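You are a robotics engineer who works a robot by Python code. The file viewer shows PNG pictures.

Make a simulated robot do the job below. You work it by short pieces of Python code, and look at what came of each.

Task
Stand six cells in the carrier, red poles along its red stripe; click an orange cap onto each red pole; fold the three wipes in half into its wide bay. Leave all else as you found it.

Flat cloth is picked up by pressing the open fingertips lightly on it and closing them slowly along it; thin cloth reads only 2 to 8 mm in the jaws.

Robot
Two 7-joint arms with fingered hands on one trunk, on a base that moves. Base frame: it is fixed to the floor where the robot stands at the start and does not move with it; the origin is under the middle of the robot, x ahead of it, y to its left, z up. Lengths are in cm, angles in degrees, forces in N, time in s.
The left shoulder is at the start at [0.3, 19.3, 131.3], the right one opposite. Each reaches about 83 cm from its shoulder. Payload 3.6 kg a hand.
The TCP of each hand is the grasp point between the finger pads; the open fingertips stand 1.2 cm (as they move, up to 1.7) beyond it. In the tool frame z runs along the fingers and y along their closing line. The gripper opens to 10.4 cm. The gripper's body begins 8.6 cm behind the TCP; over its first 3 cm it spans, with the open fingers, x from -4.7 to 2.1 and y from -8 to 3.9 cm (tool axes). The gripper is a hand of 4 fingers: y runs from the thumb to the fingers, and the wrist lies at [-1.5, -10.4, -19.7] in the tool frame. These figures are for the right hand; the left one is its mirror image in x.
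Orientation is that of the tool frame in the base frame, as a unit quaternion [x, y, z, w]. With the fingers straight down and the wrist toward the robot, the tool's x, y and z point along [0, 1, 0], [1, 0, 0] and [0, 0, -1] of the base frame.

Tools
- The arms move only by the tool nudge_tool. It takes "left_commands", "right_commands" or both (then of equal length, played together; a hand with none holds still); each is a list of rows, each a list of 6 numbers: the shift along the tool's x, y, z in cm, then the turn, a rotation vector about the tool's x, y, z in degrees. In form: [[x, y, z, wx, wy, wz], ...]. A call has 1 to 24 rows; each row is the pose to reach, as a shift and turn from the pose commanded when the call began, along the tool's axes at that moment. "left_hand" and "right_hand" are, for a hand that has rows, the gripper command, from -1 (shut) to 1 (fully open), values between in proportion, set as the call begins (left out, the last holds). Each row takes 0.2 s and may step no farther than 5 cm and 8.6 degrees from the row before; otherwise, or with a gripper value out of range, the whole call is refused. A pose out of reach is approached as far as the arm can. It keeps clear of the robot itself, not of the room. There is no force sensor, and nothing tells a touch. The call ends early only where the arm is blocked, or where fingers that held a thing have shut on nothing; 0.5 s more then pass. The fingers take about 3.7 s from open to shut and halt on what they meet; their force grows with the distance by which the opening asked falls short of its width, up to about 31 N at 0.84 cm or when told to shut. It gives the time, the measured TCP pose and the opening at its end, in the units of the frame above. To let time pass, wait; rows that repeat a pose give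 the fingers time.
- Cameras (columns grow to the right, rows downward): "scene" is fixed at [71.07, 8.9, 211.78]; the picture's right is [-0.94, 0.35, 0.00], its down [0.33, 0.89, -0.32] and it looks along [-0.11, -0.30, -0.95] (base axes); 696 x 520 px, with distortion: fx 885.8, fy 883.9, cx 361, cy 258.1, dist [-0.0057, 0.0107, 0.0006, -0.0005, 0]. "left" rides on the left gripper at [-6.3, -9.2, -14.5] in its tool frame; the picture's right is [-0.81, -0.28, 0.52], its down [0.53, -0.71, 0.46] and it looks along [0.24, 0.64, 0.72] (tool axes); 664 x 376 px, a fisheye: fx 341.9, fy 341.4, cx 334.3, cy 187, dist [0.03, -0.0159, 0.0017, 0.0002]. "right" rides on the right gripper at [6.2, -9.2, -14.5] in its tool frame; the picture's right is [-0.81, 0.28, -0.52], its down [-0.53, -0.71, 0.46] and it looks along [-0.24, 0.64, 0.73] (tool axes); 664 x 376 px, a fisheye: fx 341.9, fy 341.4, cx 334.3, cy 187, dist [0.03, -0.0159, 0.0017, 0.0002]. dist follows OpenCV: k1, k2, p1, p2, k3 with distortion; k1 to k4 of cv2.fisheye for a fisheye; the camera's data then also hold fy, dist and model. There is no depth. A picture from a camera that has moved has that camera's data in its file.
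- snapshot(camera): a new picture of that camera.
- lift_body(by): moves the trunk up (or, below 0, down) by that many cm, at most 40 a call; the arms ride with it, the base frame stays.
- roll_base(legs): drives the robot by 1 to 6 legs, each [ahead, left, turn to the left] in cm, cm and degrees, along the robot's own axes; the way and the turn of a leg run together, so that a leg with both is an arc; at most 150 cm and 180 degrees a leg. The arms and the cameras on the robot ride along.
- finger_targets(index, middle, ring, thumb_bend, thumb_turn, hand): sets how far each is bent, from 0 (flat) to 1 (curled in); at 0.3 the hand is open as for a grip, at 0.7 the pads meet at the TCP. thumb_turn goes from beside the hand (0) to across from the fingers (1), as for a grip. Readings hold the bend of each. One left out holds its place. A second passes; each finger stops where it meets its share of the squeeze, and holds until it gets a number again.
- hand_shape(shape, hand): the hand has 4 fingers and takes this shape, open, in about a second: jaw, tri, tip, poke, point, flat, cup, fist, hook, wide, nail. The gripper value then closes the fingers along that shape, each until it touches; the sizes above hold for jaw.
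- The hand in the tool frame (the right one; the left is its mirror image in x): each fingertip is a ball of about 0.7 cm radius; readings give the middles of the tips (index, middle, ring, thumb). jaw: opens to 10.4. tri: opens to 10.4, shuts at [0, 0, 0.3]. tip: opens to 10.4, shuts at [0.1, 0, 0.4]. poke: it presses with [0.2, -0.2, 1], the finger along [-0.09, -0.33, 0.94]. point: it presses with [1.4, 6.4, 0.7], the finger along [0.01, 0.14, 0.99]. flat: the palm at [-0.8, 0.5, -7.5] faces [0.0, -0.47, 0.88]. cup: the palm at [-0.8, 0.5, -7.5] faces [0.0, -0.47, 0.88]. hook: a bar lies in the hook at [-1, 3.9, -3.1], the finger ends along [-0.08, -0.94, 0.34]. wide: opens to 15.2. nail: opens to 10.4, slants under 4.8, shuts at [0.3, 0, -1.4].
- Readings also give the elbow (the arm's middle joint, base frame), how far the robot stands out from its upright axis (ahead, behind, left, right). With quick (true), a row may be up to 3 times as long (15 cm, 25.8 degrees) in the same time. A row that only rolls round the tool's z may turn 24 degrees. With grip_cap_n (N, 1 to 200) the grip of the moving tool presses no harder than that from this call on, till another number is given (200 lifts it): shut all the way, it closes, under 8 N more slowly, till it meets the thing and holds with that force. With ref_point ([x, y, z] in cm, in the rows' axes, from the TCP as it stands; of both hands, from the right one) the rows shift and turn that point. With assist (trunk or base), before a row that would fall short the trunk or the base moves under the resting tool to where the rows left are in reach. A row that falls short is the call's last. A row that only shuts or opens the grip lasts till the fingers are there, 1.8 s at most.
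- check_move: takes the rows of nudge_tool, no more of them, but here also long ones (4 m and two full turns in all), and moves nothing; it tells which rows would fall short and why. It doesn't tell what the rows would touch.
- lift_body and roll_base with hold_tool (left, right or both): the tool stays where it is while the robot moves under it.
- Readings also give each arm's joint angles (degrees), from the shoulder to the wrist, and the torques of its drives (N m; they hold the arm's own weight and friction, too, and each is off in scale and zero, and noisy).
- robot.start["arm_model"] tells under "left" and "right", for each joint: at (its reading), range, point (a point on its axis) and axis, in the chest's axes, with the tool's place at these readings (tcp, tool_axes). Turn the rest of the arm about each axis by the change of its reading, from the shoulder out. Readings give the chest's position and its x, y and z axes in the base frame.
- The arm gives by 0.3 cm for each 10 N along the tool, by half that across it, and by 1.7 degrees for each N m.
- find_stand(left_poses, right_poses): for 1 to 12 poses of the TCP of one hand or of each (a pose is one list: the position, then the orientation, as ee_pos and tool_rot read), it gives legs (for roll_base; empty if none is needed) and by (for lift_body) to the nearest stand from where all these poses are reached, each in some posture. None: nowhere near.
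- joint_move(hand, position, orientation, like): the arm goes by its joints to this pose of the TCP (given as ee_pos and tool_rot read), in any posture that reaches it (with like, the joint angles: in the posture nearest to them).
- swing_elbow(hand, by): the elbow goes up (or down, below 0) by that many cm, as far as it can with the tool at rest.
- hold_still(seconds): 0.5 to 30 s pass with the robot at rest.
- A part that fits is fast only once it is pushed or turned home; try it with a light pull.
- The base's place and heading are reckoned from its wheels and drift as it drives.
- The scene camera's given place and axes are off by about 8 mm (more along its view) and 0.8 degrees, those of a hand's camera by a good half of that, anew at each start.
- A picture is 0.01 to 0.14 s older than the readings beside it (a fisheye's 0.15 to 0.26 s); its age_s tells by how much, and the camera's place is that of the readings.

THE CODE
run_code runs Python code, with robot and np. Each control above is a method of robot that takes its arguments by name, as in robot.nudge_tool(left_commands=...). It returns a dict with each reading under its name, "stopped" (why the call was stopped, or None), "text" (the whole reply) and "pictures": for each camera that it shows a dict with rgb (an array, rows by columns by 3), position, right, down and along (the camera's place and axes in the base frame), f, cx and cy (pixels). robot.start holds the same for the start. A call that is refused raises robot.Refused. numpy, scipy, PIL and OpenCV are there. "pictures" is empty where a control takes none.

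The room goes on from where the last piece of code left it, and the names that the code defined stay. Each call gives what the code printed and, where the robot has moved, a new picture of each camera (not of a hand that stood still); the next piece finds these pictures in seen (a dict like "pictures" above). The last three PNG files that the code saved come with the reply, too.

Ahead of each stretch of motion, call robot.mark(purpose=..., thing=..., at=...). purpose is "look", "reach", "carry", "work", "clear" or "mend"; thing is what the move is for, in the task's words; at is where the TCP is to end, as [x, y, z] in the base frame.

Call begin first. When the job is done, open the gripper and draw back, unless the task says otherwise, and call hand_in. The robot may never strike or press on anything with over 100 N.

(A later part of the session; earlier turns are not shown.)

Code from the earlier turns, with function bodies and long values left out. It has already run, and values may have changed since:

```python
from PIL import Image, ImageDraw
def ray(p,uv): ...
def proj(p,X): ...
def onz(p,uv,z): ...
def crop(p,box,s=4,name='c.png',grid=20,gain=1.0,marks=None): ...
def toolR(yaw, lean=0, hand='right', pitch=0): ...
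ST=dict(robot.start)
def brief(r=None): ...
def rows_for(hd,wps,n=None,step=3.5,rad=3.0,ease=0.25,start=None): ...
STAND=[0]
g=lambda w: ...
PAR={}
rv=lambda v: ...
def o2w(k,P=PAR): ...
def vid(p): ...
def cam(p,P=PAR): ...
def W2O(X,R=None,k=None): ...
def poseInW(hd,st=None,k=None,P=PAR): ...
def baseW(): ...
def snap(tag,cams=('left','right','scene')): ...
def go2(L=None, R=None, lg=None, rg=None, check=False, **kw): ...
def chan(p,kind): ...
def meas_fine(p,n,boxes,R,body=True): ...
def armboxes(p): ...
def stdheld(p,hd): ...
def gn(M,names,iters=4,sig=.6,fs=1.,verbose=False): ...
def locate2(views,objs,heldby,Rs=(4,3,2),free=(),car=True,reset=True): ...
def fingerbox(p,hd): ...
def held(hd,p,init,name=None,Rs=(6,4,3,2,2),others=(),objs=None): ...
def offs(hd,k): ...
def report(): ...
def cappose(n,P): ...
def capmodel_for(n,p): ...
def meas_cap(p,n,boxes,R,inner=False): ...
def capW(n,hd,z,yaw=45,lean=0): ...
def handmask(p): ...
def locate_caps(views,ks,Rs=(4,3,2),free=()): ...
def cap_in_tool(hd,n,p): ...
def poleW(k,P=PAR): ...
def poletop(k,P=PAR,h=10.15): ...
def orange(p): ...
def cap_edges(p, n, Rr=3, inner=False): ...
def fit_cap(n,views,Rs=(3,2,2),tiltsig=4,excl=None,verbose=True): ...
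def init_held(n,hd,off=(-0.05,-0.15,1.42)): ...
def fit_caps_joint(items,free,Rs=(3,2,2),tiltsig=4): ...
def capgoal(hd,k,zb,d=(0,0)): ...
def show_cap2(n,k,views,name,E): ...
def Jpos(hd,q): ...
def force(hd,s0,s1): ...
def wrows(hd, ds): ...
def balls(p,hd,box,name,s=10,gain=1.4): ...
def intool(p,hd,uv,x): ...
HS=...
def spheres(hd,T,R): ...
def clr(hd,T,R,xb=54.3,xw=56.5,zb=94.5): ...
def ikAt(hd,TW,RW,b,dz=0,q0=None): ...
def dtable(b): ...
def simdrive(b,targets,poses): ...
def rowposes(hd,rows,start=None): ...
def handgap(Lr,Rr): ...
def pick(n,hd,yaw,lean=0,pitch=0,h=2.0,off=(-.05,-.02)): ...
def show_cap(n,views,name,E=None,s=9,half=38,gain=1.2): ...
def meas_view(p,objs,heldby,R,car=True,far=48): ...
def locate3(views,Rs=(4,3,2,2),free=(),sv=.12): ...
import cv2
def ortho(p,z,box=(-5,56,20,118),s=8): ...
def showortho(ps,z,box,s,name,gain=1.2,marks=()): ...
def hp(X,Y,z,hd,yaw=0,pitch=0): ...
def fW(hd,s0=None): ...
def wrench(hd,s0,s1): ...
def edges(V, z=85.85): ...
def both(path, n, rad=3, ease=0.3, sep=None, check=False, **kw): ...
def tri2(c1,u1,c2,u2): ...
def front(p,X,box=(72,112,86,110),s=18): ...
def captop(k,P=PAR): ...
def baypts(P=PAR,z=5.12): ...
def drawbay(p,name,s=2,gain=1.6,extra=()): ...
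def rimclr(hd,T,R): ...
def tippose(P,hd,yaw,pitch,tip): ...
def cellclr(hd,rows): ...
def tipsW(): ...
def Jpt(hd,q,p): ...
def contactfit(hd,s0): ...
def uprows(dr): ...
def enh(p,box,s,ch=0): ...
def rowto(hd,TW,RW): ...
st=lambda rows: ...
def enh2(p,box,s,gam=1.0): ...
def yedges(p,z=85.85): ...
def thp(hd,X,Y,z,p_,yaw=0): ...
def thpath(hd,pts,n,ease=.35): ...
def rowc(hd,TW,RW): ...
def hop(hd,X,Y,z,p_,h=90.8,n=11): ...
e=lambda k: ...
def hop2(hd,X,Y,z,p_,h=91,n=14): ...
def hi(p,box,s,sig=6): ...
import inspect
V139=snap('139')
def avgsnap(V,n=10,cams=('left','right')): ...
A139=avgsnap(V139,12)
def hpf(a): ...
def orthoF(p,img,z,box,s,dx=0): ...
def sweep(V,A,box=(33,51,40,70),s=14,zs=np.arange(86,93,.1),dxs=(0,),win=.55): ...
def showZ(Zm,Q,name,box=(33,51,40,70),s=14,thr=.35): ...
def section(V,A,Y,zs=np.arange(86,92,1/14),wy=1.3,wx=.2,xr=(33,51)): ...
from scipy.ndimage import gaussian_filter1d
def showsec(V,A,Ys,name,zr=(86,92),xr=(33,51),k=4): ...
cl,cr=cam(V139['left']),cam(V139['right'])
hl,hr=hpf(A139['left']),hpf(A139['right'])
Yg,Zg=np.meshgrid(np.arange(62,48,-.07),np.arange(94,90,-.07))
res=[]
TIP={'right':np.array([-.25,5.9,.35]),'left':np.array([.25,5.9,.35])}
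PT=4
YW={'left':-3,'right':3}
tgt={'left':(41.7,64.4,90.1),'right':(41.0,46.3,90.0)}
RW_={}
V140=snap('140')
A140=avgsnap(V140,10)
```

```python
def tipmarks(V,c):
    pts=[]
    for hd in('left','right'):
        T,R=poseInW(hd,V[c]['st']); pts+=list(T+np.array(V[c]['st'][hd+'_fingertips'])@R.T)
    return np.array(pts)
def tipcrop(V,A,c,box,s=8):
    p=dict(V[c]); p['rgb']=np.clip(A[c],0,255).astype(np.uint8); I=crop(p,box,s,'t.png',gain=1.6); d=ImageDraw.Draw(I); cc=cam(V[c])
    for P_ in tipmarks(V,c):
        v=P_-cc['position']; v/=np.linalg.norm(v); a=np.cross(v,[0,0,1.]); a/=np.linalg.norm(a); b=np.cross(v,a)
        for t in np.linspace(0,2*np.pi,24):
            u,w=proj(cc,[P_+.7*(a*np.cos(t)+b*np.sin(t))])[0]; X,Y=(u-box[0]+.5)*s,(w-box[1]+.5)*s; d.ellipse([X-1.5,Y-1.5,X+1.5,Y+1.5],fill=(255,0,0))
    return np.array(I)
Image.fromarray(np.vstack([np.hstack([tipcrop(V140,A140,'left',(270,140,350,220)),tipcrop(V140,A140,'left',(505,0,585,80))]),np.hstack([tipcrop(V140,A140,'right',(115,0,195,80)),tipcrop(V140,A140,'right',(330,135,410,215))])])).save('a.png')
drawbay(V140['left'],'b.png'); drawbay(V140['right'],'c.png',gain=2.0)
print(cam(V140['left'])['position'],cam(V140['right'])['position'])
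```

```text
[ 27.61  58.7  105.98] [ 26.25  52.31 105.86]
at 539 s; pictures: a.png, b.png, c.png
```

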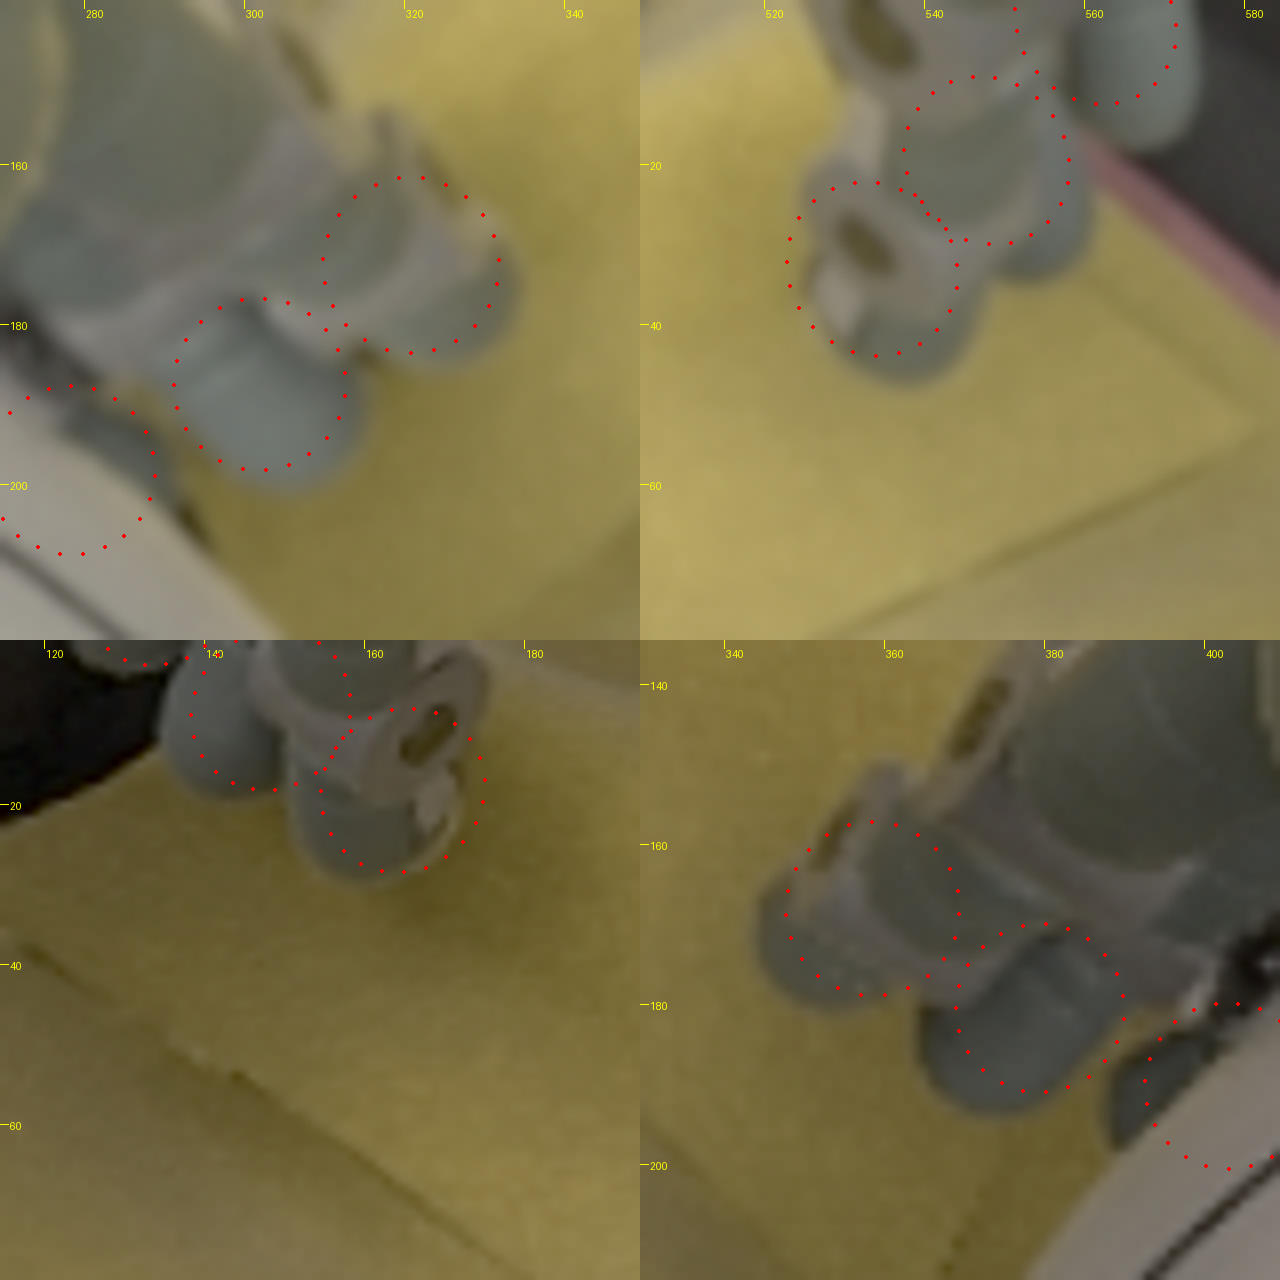

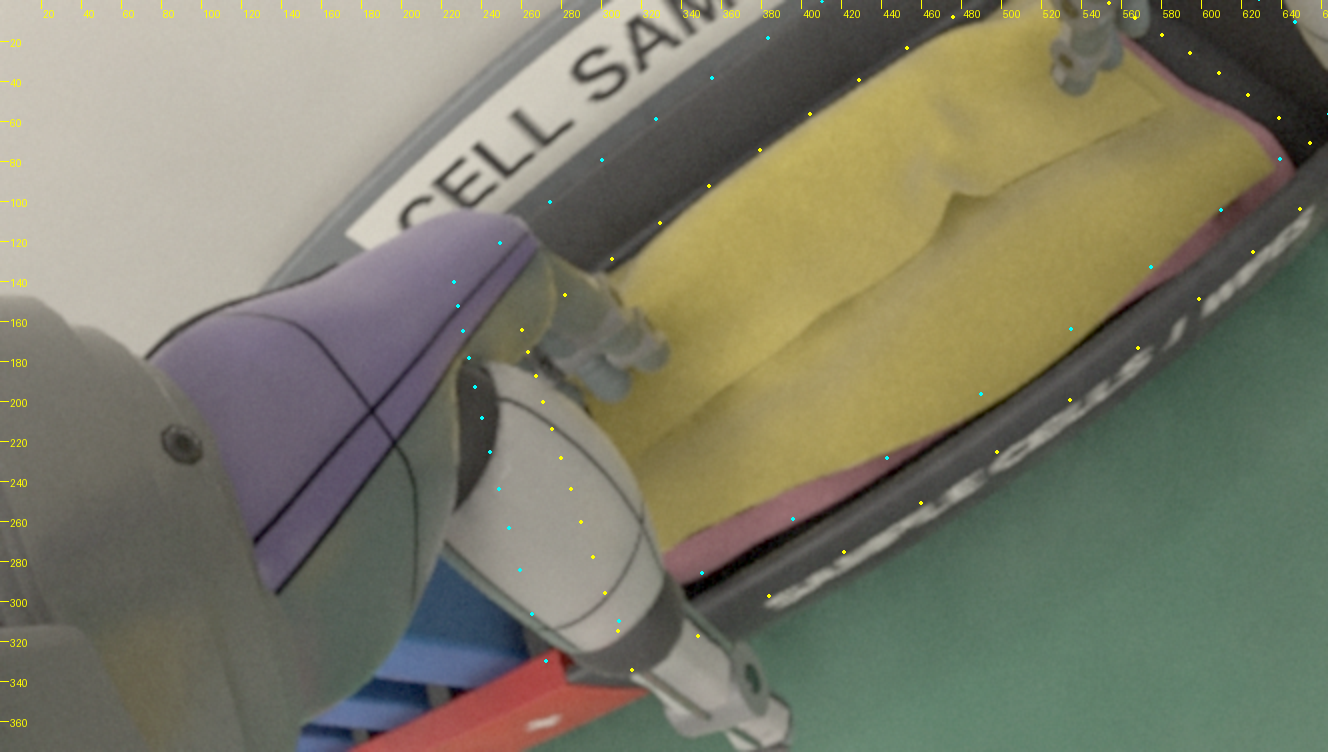

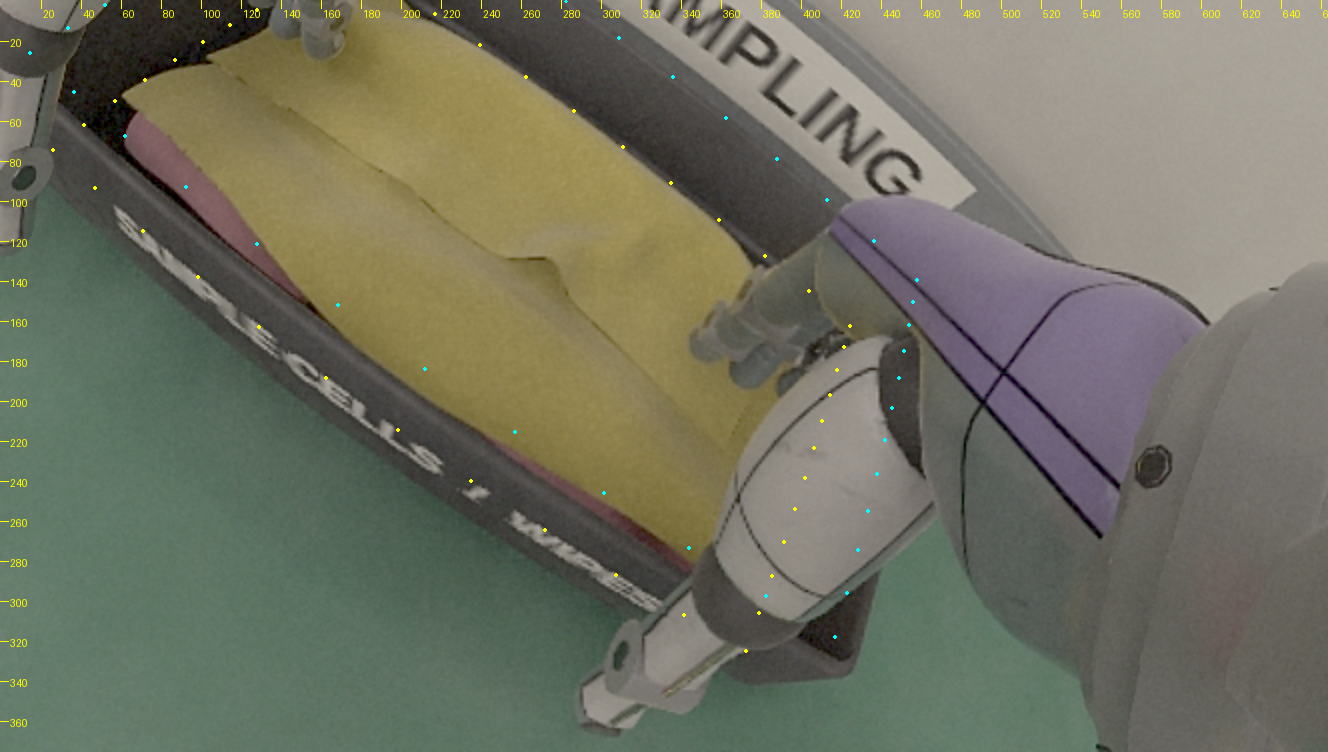

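```python
cl,cr=cam(V140['left']),cam(V140['right']); TP=tipmarks(V140,'left')
def tri3(c1,u1,c2,u2):
    d1,d2=ray(c1,np.array(u1,float)),ray(c2,np.array(u2,float)); A=np.c_[d1,-d2]; t=np.linalg.lstsq(A,c2['position']-c1['position'],rcond=None)[0]
    a,b=c1['position']+t[0]*d1,c2['position']+t[1]*d2; return (a+b)/2,np.linalg.norm(a-b)
for i,a,b in((0,(324.2,175),(160.3,20.3)),(1,(305,190.7),(143.8,9.7)),(4,(537.8,37.5),(354.3,170.7)),(5,(551.8,25.3),(374.3,183.4))):
    P_,e=tri3(cl,a,cr,b); print(i,P_.round(2),round(e,2),'told',TP[i].round(2),'diff',(P_-TP[i]).round(2))
Zm,Q,sc=sweep(V140,A140,dxs=(-.1,-.05,0,.05,.1),win=.45); print(sc); showZ(Zm,Q,'a.png')
for nm,c,uv,z in(('top R',cl,(581,52),87.9),('bot R',cl,(638,85),88.4),('top L',cr,(104,29),88.1),('bot L',cr,(61,47),89.0)): print(nm,onz(c,np.array(uv,float),z).round(1))
showortho([V140['left'],V140['right']],88.3,(31,52,38,72),20,'b.png',gain=1.4)
```

```text
0 [40.87 63.27 90.61] 0.08 told [41.68 63.55 90.1 ] diff [-0.82 -0.29  0.51]
1 [40.88 64.86 90.52] 0.02 told [41.72 65.18 89.99] diff [-0.84 -0.32  0.53]
4 [40.11 47.43 90.34] 0.04 told [40.79 47.15 90.06] diff [-0.68  0.29  0.28]
5 [40.41 45.78 90.15] 0.06 told [41.08 45.43 89.99] diff [-0.67  0.35  0.16]
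{-0.1: 0.6999081373214722, -0.05: 0.7477821111679077, 0: 0.7280206680297852, 0.05: 0.6394424438476562, 0.1: 0.5394900441169739}
X\Y     67    65    63    61    59    57    55    53    51    49    47    45    43
  49      .     .  88.0  88.2  87.7  87.5  87.3  87.4  87.4  87.3  87.7  87.6     .
  48      .     .  88.5  88.9  88.3  88.2  88.1  88.2  88.0  87.8  88.3     .     .
  47      .  86.0  88.9  88.5  89.0  88.9  89.1  89.1  89.0  88.6  88.3     .     .
  46      .  86.2  89.3  89.3  89.8  89.8  89.8  89.4  89.8  89.2  88.8     .     .
  45      .     .  89.5  89.6  90.4  90.6  90.7  90.6  90.5  90.0  89.6     .     .
  44      .  86.6  89.8  90.6  91.0  91.1  91.1  91.2  91.1  90.7  90.5     .     .
  43      .  87.0  90.4  88.0  88.0  87.8  87.8  91.8  92.0  91.3     .     .     .
  42      .     .  86.0  87.9  87.9  87.8  87.8  92.5  92.7  87.7     .     .  86.6
  41   87.7  86.4  86.4  87.8  87.9  87.9  87.8  88.8  87.9  86.3  86.0  86.0  86.8
  40      .  88.2  87.9  87.7  87.9  87.8  88.0  88.9  88.0  87.8  87.8  86.6  86.9
  39      .  88.4  88.1  87.8  87.9  89.7  88.8  88.3  89.3  88.4  88.1  87.8  87.1
  38      .  88.7  88.7  88.4     .  90.6  88.9  88.9  90.6  90.3  89.8  91.2     .
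  37   86.0  86.0  86.0  88.8  88.8  89.0  89.0  89.0  88.9  88.8  88.7  91.5  87.3
  36   86.0  89.1  86.2  89.0  89.1  89.1  89.0  88.8  88.7  88.7  88.7  86.0  87.5
  35      .  88.7  88.8  88.8  89.1  89.0  88.7  88.5  88.5  88.6  88.5  88.4     .
top R [38.9 44.5 87.9]
bot R [34.3 44.1 88.4]
top L [39.5 67.3 88.1]
bot L [35.8 67.5 89. ]
at 539 s; pictures: a.png, b.png
```

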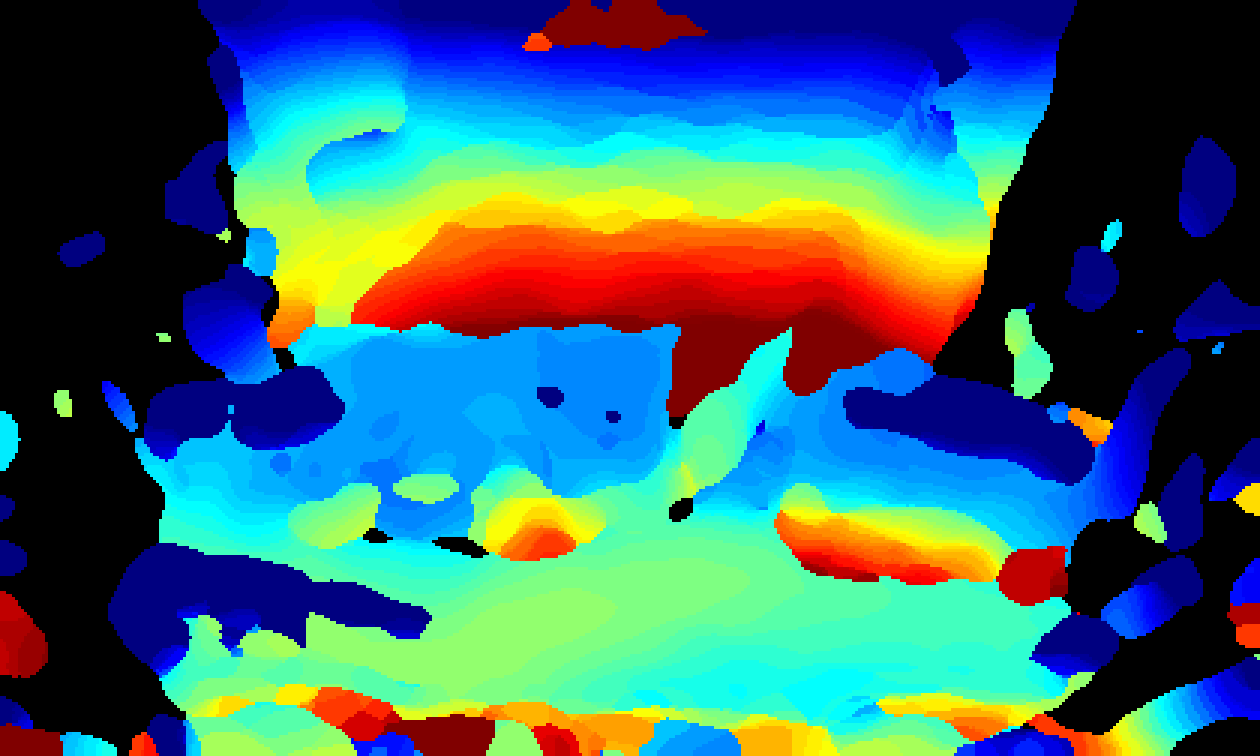

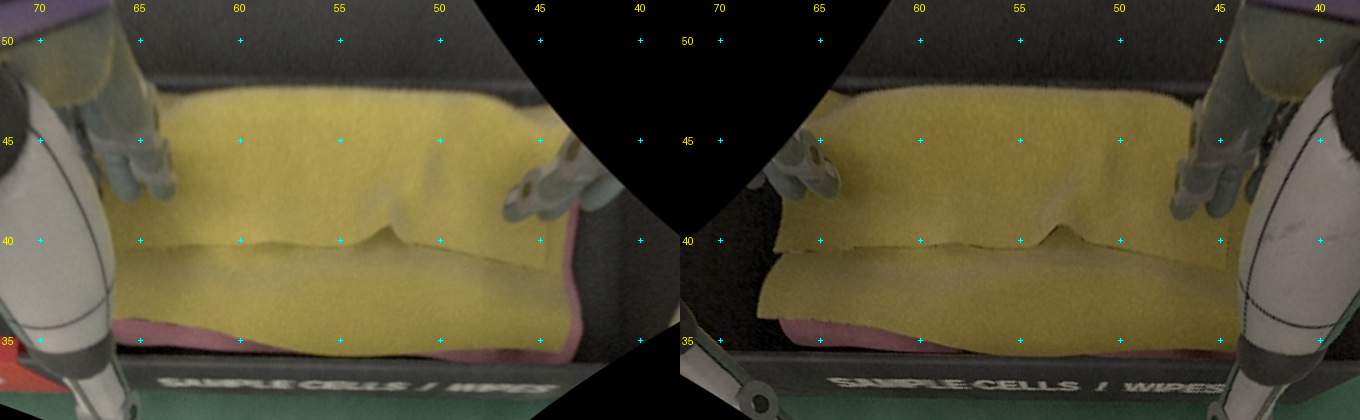

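```python
from scipy.optimize import least_squares
views=[(V139['left'],hpf(A139['left'])),(V139['right'],hpf(A139['right'])),(V140['left'],hpf(A140['left'])),(V140['right'],hpf(A140['right']))]
Zm9,Q9,_=sweep(V139,A139,zs=np.arange(87.6,90.3,.05))
def zat(Zm,x,y,box=(33,51,40,70),s=14): return Zm[int(round((box[1]-x)*s)),int(round((box[3]-y)*s))]
def patch(c,h,P0,gx,gy,n,st=.06):
    a=(np.arange(-n,n+1))*st; U,Vv=np.meshgrid(a,a,indexing='ij'); P_=np.c_[P0[0]+U.ravel(),P0[1]+Vv.ravel(),P0[2]+gx*U.ravel()+gy*Vv.ravel()]; uv=proj(c,P_)
    ok=(uv[:,0]>1).all()&(uv[:,0]<662).all()&(uv[:,1]>1).all()&(uv[:,1]<374).all()
    return cv2.remap(h,uv[:,0].reshape(U.shape).astype(np.float32),uv[:,1].reshape(U.shape).astype(np.float32),cv2.INTER_CUBIC),ok
OBS=[]; CS=[cam(v) for v,_ in views]
for x in (36.3,37.3,38.3,41.8,42.6):
    for y in np.arange(46,64.1,1.5):
        if zat(Q9,x,y)<.55: continue
        z=zat(Zm9,x,y); gx=(zat(Zm9,x+.5,y)-zat(Zm9,x-.5,y)); gy=(zat(Zm9,x,y+.5)-zat(Zm9,x,y-.5)); P0=np.array([x,y,z])
        t,ok=patch(CS[0],views[0][1],P0,gx,gy,13)
        if not ok or abs(gx)>.6 or abs(gy)>.4: continue
        o={0:proj(CS[0],[P0])[0]}
        for k in(1,2,3):
            big,_=patch(CS[k],views[k][1],P0,gx,gy,30); m=cv2.matchTemplate(big,t,cv2.TM_CCOEFF_NORMED); i,j=np.unravel_index(m.argmax(),m.shape)
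            if m[i,j]>.5 and 0<i<34 and 0<j<34:
                di=i-17+.5*(m[i-1,j]-m[i+1,j])/(m[i-1,j]-2*m[i,j]+m[i+1,j]); dj=j-17+.5*(m[i,j-1]-m[i,j+1])/(m[i,j-1]-2*m[i,j]+m[i,j+1])
                o[k]=proj(CS[k],[P0+.06*np.array([di,dj,gx*di+gy*dj])])[0]
        if len(o)==4: OBS.append((P0,o))
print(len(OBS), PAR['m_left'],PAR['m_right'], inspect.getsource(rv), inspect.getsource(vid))
ids=[vid(v) for v,_ in views]; print([PAR[f'v{i}'] for i in ids])
TIPOBS=[(0,(324.2,175),(160.3,20.3)),(1,(305,190.7),(143.8,9.7)),(4,(537.8,37.5),(354.3,170.7)),(5,(551.8,25.3),(374.3,183.4))]
def mk(x):
    P=dict(PAR); P['m_left']=PAR['m_left']+x[:6]; P['m_right']=PAR['m_right']+x[6:12]
    for k,i in enumerate(ids): P[f'v{i}']=x[12+6*k:18+6*k]
    return P
def res(x,usetip):
    P=mk(x); C=[cam(v,P) for v,_ in views]; X=x[39:].reshape(-1,3); r=[]
    for k in range(4): r.append(((proj(C[k],X)-np.array([o[k] for _,o in OBS]))/.35).ravel())
    r.append(x[:12]/np.tile([.25,.25,.25,.4,.4,.4],2)); r.append(x[12:36]/np.tile([.05,.05,.05,.1,.1,.1],4)); r.append(x[36:39]/[.2,.03,.3])
    if usetip:
        for i,a,b in TIPOBS: r.append((proj(C[2],[TP[i]+x[36:39]])[0]-a)/.9); r.append((proj(C[3],[TP[i]+x[36:39]])[0]-b)/.9)
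    return np.concatenate(r)
for ut in(0,1):
    x0=np.r_[np.zeros(39),np.array([p for p,_ in OBS]).ravel()]; s_=least_squares(res,x0,args=(ut,),loss='soft_l1',max_nfev=30); X=s_.x[39:].reshape(-1,3)
    print('tips used',ut,'rms',np.sqrt(np.mean(s_.fun[:8*len(OBS)]**2)).round(2),'mounts',s_.x[:12].round(2),'tipoff',s_.x[36:39].round(2),'mean shift',(X-x0[39:].reshape(-1,3)).mean(0).round(2))
    P2=mk(s_.x); C=[cam(v,P2) for v,_ in views]
    for i,a,b in TIPOBS: print('  tip',i,(tri3(C[2],a,C[3],b)[0]-TP[i]).round(2))
    print(X[np.array([p[0] for p,_ in OBS])>41].round(2).tolist())
```

```text
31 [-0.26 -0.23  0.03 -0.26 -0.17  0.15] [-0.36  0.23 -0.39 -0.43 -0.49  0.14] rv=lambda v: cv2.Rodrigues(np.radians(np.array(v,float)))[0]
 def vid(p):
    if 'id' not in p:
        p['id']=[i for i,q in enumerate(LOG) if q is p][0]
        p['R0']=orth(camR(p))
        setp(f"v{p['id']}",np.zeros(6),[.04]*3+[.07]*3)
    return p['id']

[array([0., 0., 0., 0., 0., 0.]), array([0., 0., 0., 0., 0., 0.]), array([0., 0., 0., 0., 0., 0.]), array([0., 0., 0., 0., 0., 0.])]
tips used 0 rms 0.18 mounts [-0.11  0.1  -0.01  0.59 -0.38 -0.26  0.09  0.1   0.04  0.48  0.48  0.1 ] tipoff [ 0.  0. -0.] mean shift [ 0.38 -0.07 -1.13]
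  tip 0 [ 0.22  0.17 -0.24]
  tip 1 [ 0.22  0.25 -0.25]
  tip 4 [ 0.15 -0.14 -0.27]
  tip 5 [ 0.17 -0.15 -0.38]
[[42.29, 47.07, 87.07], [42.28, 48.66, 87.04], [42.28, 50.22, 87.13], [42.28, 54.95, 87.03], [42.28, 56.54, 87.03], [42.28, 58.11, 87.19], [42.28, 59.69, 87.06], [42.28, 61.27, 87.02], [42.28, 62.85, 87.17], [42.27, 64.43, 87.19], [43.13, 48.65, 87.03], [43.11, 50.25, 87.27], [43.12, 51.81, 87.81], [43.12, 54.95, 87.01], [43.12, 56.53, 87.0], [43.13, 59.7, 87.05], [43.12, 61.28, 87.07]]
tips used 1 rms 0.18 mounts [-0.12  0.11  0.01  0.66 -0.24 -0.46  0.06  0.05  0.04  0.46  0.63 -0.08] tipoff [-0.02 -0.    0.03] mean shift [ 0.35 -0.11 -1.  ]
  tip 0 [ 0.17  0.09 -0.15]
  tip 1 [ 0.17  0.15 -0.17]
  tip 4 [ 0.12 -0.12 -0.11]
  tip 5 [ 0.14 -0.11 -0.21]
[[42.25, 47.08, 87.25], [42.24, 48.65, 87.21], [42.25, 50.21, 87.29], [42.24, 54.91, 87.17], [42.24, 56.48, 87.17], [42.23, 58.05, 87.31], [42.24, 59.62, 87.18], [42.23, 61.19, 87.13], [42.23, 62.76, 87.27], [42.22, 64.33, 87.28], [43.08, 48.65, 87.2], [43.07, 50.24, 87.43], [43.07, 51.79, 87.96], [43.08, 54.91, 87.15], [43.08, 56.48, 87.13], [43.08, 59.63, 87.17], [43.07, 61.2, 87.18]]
at 539 s; pictures: none, as the robot has not moved
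```

```python
PAR_old={k:np.array(PAR[k]) for k in('m_left','m_right')}
for k in ['m_left','m_right']+[f'v{i}' for i in ids]: PAR[k]=P2[k]
showsec(V139,A139,(65.2,63.7,56,46.5,45.0),'a.png',zr=(86,90))
showsec(V140,A140,(66,63.7,56,46.5,44.8),'b.png',zr=(86,90))
showortho([V139['right'],V140['left'],V140['right']],87.6,(32,52,40,71),15,'c.png',gain=1.4)
cl,cr=cam(V140['left']),cam(V140['right'])
for nm,c,uv,z in(('top R',cl,(581,52),87.25),('bot R',cl,(638,85),87.8),('top L',cr,(104,29),87.45),('bot L',cr,(61,47),88.3)): print(nm,onz(c,np.array(uv,float),z).round(1))
```

```text
top R [39.8 43.8 87.2]
bot R [34.9 43.5 87.8]
top L [40.4 67.8 87.4]
bot L [36.5 68.  88.3]
at 539 s; pictures: a.png, b.png, c.png
```

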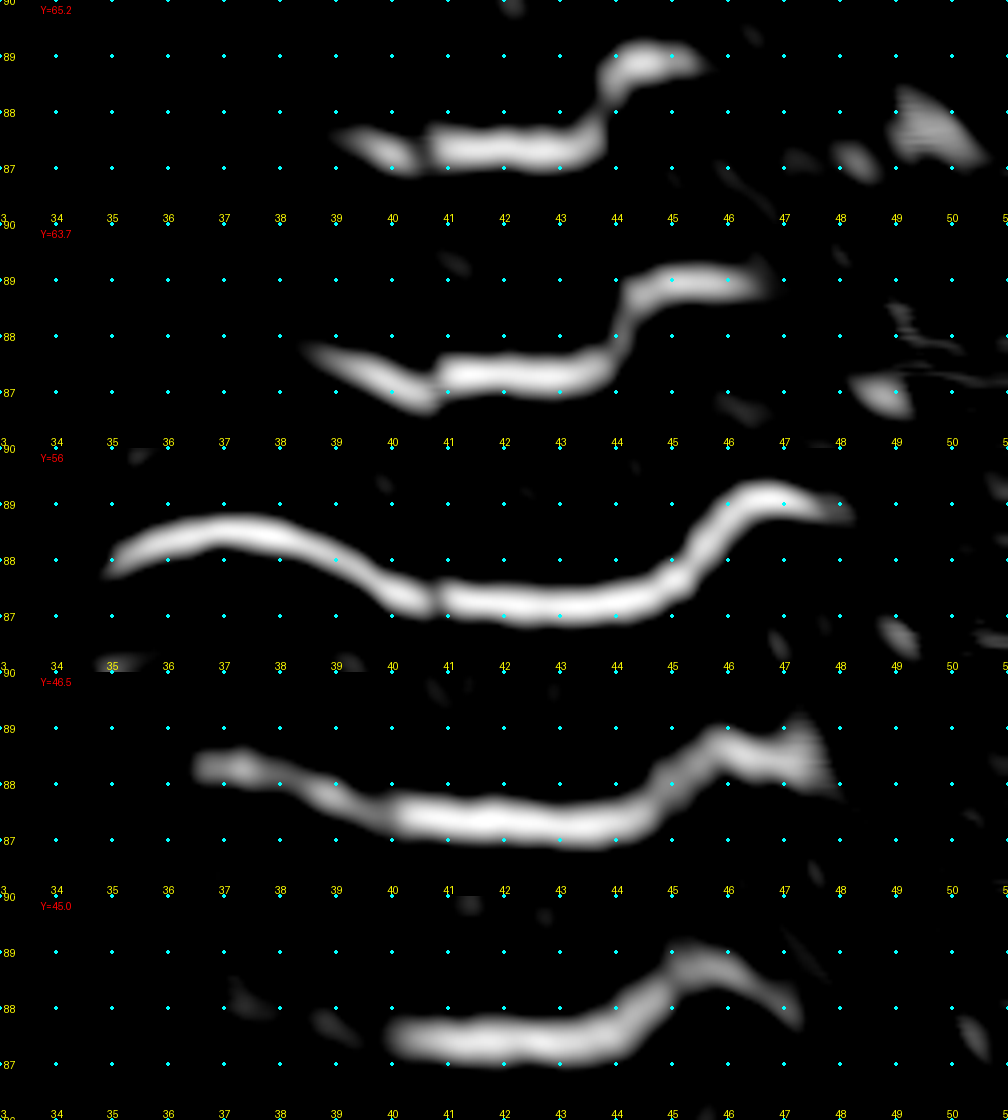

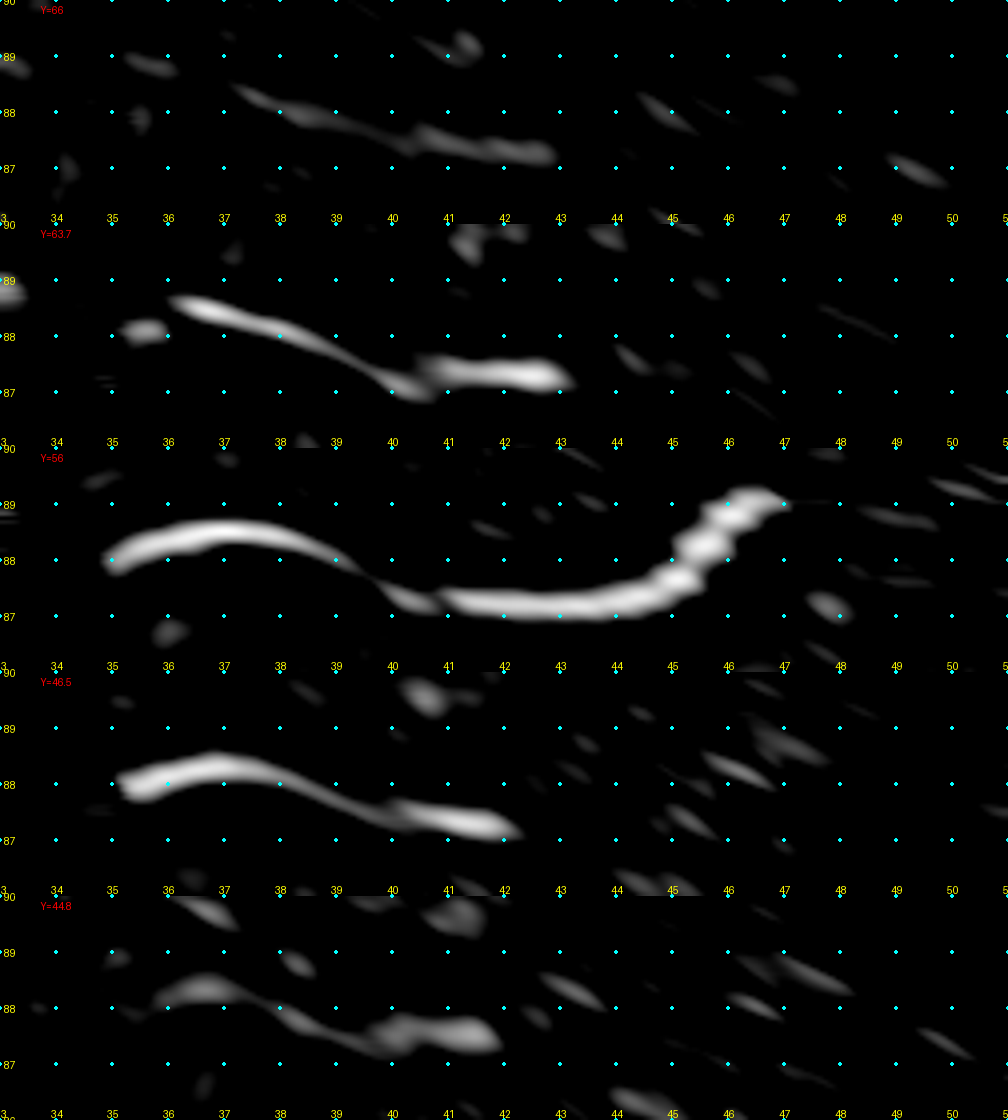

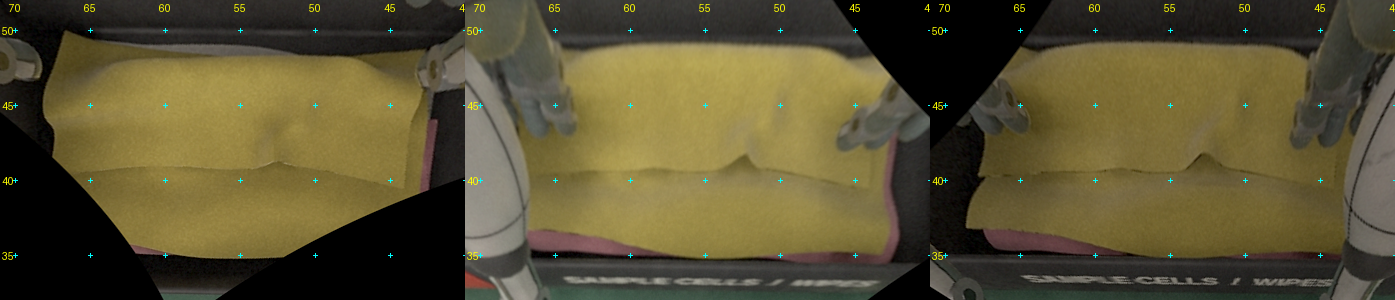

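```python
cl,cr=cam(V139['left']),cam(V139['right']); TP9=tipmarks(V139,'left')
print('tips',TP9[[0,3,4,7]].round(2).tolist())
for a,b in(((574,46.5),(342.5,194)),((570,7),(366.5,157.5)),((336,198),(114,37))): print(tri3(cl,a,cr,b))
Image.fromarray(np.vstack([np.hstack([tipcrop(V139,A139,'left',(270,150,390,310),5),tipcrop(V139,A139,'left',(544,0,664,160),5)]),np.hstack([tipcrop(V139,A139,'right',(10,0,130,160),5),tipcrop(V139,A139,'right',(300,150,420,310),5)])])).save('a.png')
showortho([V139['left'],V139['right']],90.8,(44,56,44,66),30,'b.png',gain=2.0)
print(HS[:15])
```

```text
tips [[48.2, 63.27, 95.13], [44.36, 63.92, 95.4], [47.77, 45.94, 95.16], [44.01, 45.37, 95.36]]
(array([49.18, 46.23, 95.5 ]), np.float64(0.113546382385544))
(array([48.41, 47.32, 99.58]), np.float64(0.21408975670362937))
(array([49.74, 62.9 , 95.5 ]), np.float64(0.08697294108840548))
[[  0.85   2.4    0.45   0.85]
 [  0.9    3.2   -0.8    0.9 ]
 [  1.     3.9   -3.     1.  ]
 [  1.     3.    -7.4    1.4 ]
 [ -0.88   2.4    0.45   0.85]
 [ -0.9    3.6   -0.7    0.9 ]
 [ -1.     5.    -2.9    1.  ]
 [ -1.1    4.2   -5.     1.  ]
 [ -1.1    3.3   -7.4    1.4 ]
 [ -2.5   -0.75  -5.5    0.8 ]
 [ -2.6   -0.2   -3.7    0.9 ]
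 [ -2.8    2.4   -3.4    1.  ]
 [ -3.     2.6   -5.5    1.  ]
 [ -3.1    2.8   -7.8    1.5 ]
 [ -3.2    0.   -10.     1.5 ]]
at 539 s; pictures: t.png, a.png, b.png
```

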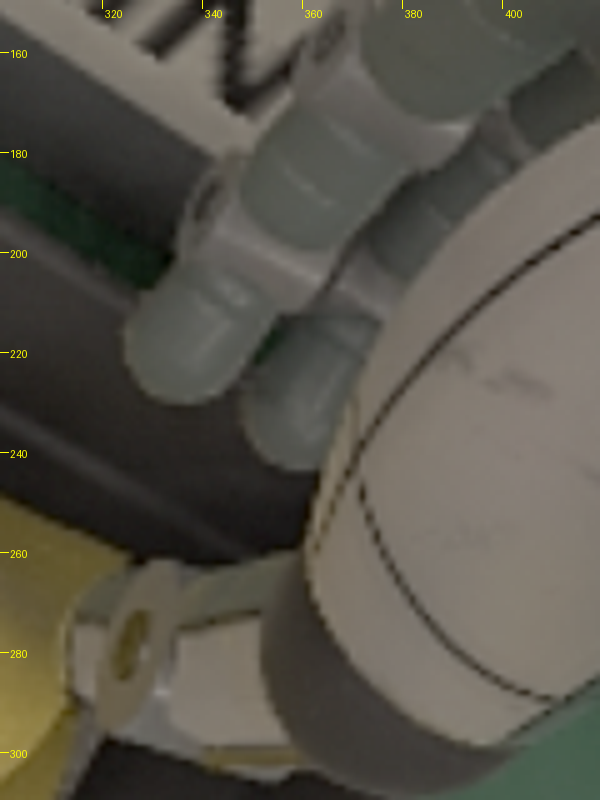

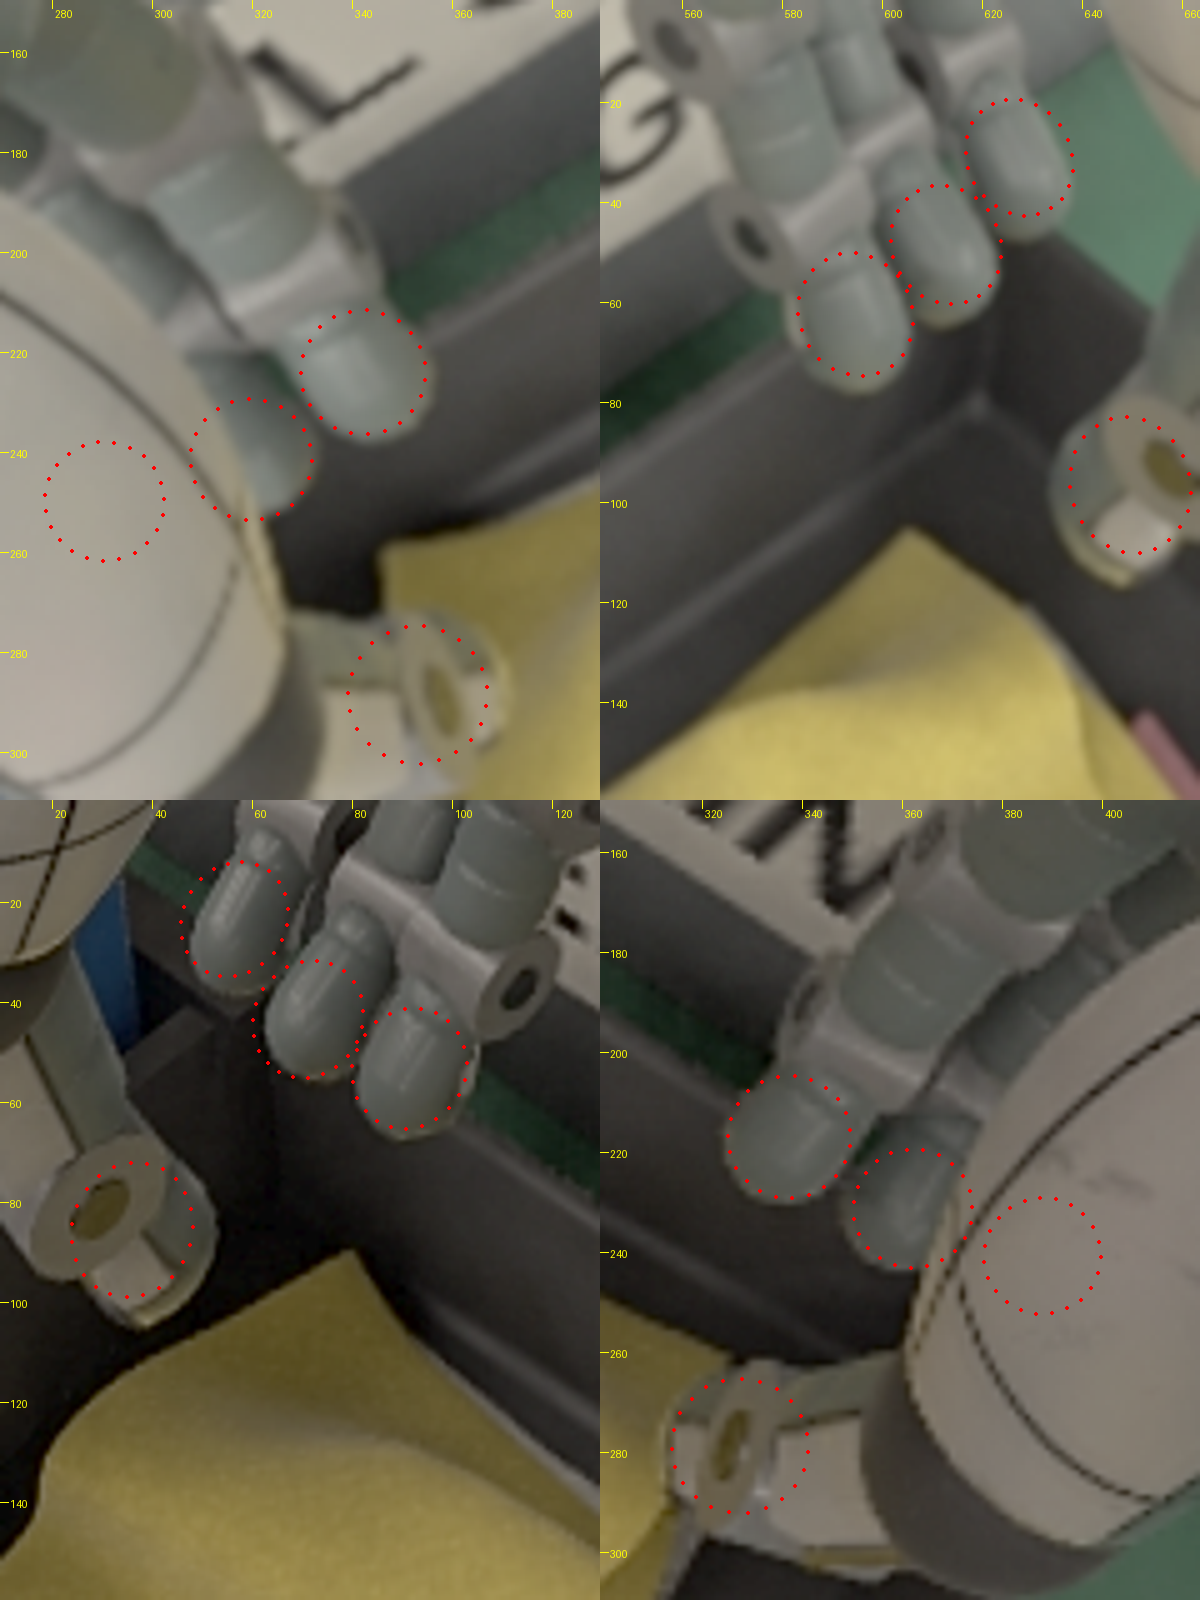

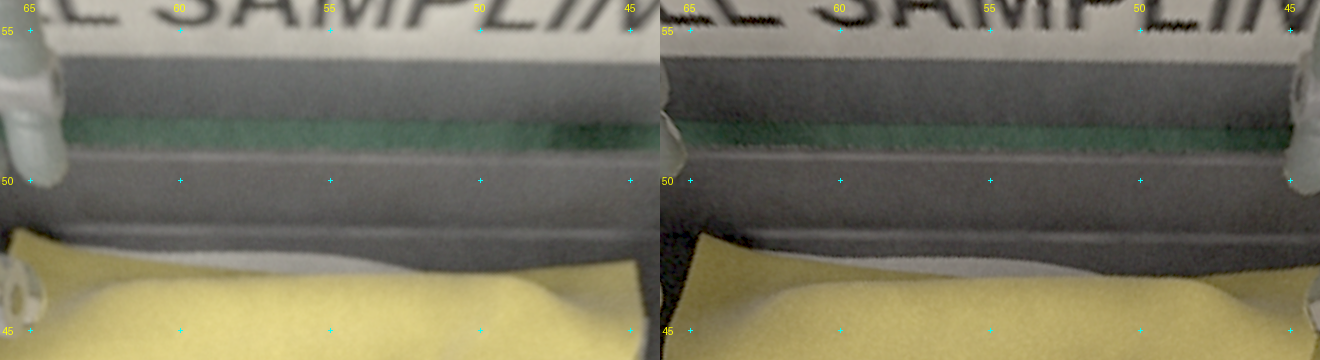

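```python
for a,b in(((573.5,47),(341.5,192)),((559,7.5),(364,158)),((336.5,198),(113,37))): print(tri3(cl,a,cr,b))
PT=-3; YW={'left':-2,'right':2}
tg={'left':(45.25,64.5,88.75),'right':(45.35,45.5,88.75)}
RW_={}
for hd in('left','right'):
    T0,R0=poseInW(hd); T,R=hp(*tg[hd],hd,YW[hd],PT); Rm_=toolR(YW[hd],0,hd,1)
    print(hd,rimclr(hd,T,R),clr(hd,T,R))
    RW_[hd]=rows_for(hd,[W2O(T0+[.2,0,2.7],R0),W2O([44.0,T[1],93.6],Rm_),W2O(T+[0,0,2.3],R),W2O(T,R)],21,rad=1.5,ease=.2)
print(handgap(RW_['left'],RW_['right'])); print(go2(RW_['left'],RW_['right'],check=True))
Rm,t=o2w(STAND[0])
for k,(p,R) in enumerate(rowposes('left',RW_['left'])):
    T=Rm@p+t; Rw=Rm@R; w=max(2.5,9.75-2.6*.2*k); h=w/2+.75
    print(k,T.round(1),round(w,1),'thumb',(T+Rw@[0,-h,.3]).round(1),'finger',(T+Rw@[0,h,.35]).round(1))
```

```text
(array([49.07, 46.41, 95.69]), np.float64(0.0469498678996529))
(array([49.53, 46.95, 98.56]), np.float64(0.07751906654105557))
(array([49.56, 62.81, 95.69]), np.float64(0.060036386370615466))
left (np.float64(5.55), 19, np.float64(1.97)) (np.float64(3.18), 6, np.float64(5.38), np.float64(1.9))
right (np.float64(5.64), 19, np.float64(17.81)) (np.float64(3.08), 6, np.float64(5.28), np.float64(1.9))
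[1.8 1.8 1.8 1.8 1.8 1.8 1.9 1.9 2.  2.  2.1 2.1 2.2 2.2 2.3 2.3 2.3 2.3 2.3 2.3 2.3]
21 rows: every row is in reach
True
0 [35.8 64.5 91. ] 9.8 thumb [30.2 64.8 91.1] finger [41.4 64.2 90.3]
1 [35.9 64.5 91.4] 9.2 thumb [30.5 64.8 91.5] finger [41.2 64.2 90.7]
2 [35.9 64.5 92. ] 8.7 thumb [30.8 64.7 92.1] finger [41.  64.2 91.3]
3 [36.1 64.5 92.7] 8.2 thumb [31.2 64.7 92.8] finger [40.9 64.2 92.1]
4 [36.5 64.5 93.2] 7.7 thumb [31.9 64.7 93.2] finger [41.1 64.2 92.6]
5 [37.2 64.5 93.5] 7.2 thumb [32.9 64.7 93.5] finger [41.5 64.3 92.9]
6 [38.1 64.5 93.5] 6.6 thumb [34.  64.7 93.4] finger [42.1 64.3 92.9]
7 [39.  64.5 93.5] 6.1 thumb [35.2 64.7 93.4] finger [42.8 64.3 93. ]
8 [39.9 64.5 93.5] 5.6 thumb [36.3 64.6 93.4] finger [43.4 64.3 93. ]
9 [40.8 64.5 93.6] 5.1 thumb [37.5 64.6 93.4] finger [44.  64.3 93.1]
10 [41.7 64.5 93.6] 4.5 thumb [38.6 64.6 93.4] finger [44.7 64.4 93.1]
11 [42.6 64.5 93.6] 4.0 thumb [39.8 64.6 93.4] finger [45.3 64.4 93.2]
12 [43.4 64.5 93.4] 3.5 thumb [40.9 64.6 93.2] finger [45.9 64.4 93. ]
13 [44.  64.5 93.1] 3.0 thumb [41.8 64.6 92.8] finger [46.3 64.4 92.7]
14 [44.6 64.5 92.4] 2.5 thumb [42.6 64.6 92.1] finger [46.6 64.4 92.1]
15 [44.9 64.5 91.6] 2.5 thumb [42.9 64.6 91.3] finger [46.9 64.4 91.4]
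16 [45.1 64.5 90.8] 2.5 thumb [43.2 64.6 90.4] finger [47.1 64.4 90.5]
17 [45.2 64.5 90. ] 2.5 thumb [43.3 64.6 89.6] finger [47.3 64.4 89.7]
18 [45.2 64.5 89.4] 2.5 thumb [43.3 64.6 89. ] finger [47.3 64.4 89.1]
19 [45.2 64.5 88.9] 2.5 thumb [43.3 64.6 88.5] finger [47.3 64.4 88.7]
20 [45.2 64.5 88.8] 2.5 thumb [43.3 64.6 88.3] finger [47.3 64.4 88.5]
at 541 s; pictures: scene
```

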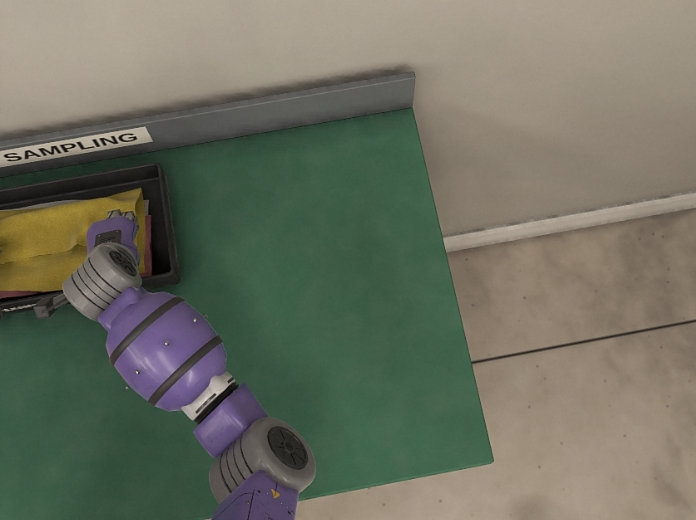

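```python
PT=-2.5; tg={'left':(45.2,64.5,88.9),'right':(45.35,45.5,88.9)}
for hd in('left','right'):
    T0,R0=poseInW(hd); T,R=hp(*tg[hd],hd,YW[hd],PT); Rm_=toolR(YW[hd],0,hd,1)
    RW_[hd]=rows_for(hd,[W2O(T0+[.2,0,2.7],R0),W2O([44.3,T[1],93.6],Rm_),W2O(T+[0,0,2.3],R),W2O(T,R)],22,rad=1.5,ease=.22)
robot.mark(purpose='mend',thing='yellow wipe',at=W2O([45.3,55,88.9]).round(1).tolist())
r=go2(RW_['left'],RW_['right'],lg=g(2.6),rg=g(2.6))
brief(); tipsW()
V141=snap('141'); A141=avgsnap(V141,8)
crop(V141['left'],(0,0,664,376),2,'a.png',gain=1.4)
crop(V141['right'],(0,0,664,376),2,'b.png',gain=1.4)
showsec(V141,A141,(64.5,62.5,56,47.5,45.5),'c.png',zr=(86,90))
```

```text
t 546.9 stopped None base [105.33, 12.16, -101.2] out [70.0, 26.0, 27.0, 27.0] chest [105.62, 13.59, 131.57] trunk [-53.7, 0.0]
  left [102.36, -52.87, 88.93] [0.993, -0.117, -0.002, 0.021] w 2.72 q [56.0, 3.8, -34.0, 42.5, 13.0, -48.8, 22.8] elb [119.7, -17.0, 112.8]
  right [83.72, -49.28, 88.91] [0.997, -0.079, -0.002, 0.02] w 2.56 q [56.9, 4.1, -36.8, 41.7, 14.5, -48.3, 24.6] elb [81.0, -9.6, 113.2]
left [45.2  64.48 88.93] w 2.72 F [ 0.8 -1.5  3.5] [[47.25, 63.8, 88.53], [47.23, 65.52, 88.62], [47.26, 67.24, 89.03], [43.06, 64.51, 88.55]]
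right [45.3  45.5  88.91] w 2.56 F [2.2 1.5 2.2] [[47.35, 46.16, 88.62], [47.39, 44.41, 88.65], [47.4, 42.89, 88.98], [43.24, 45.42, 88.55]]
at 547 s; pictures: scene, right, left, a.png, b.png, c.png
```

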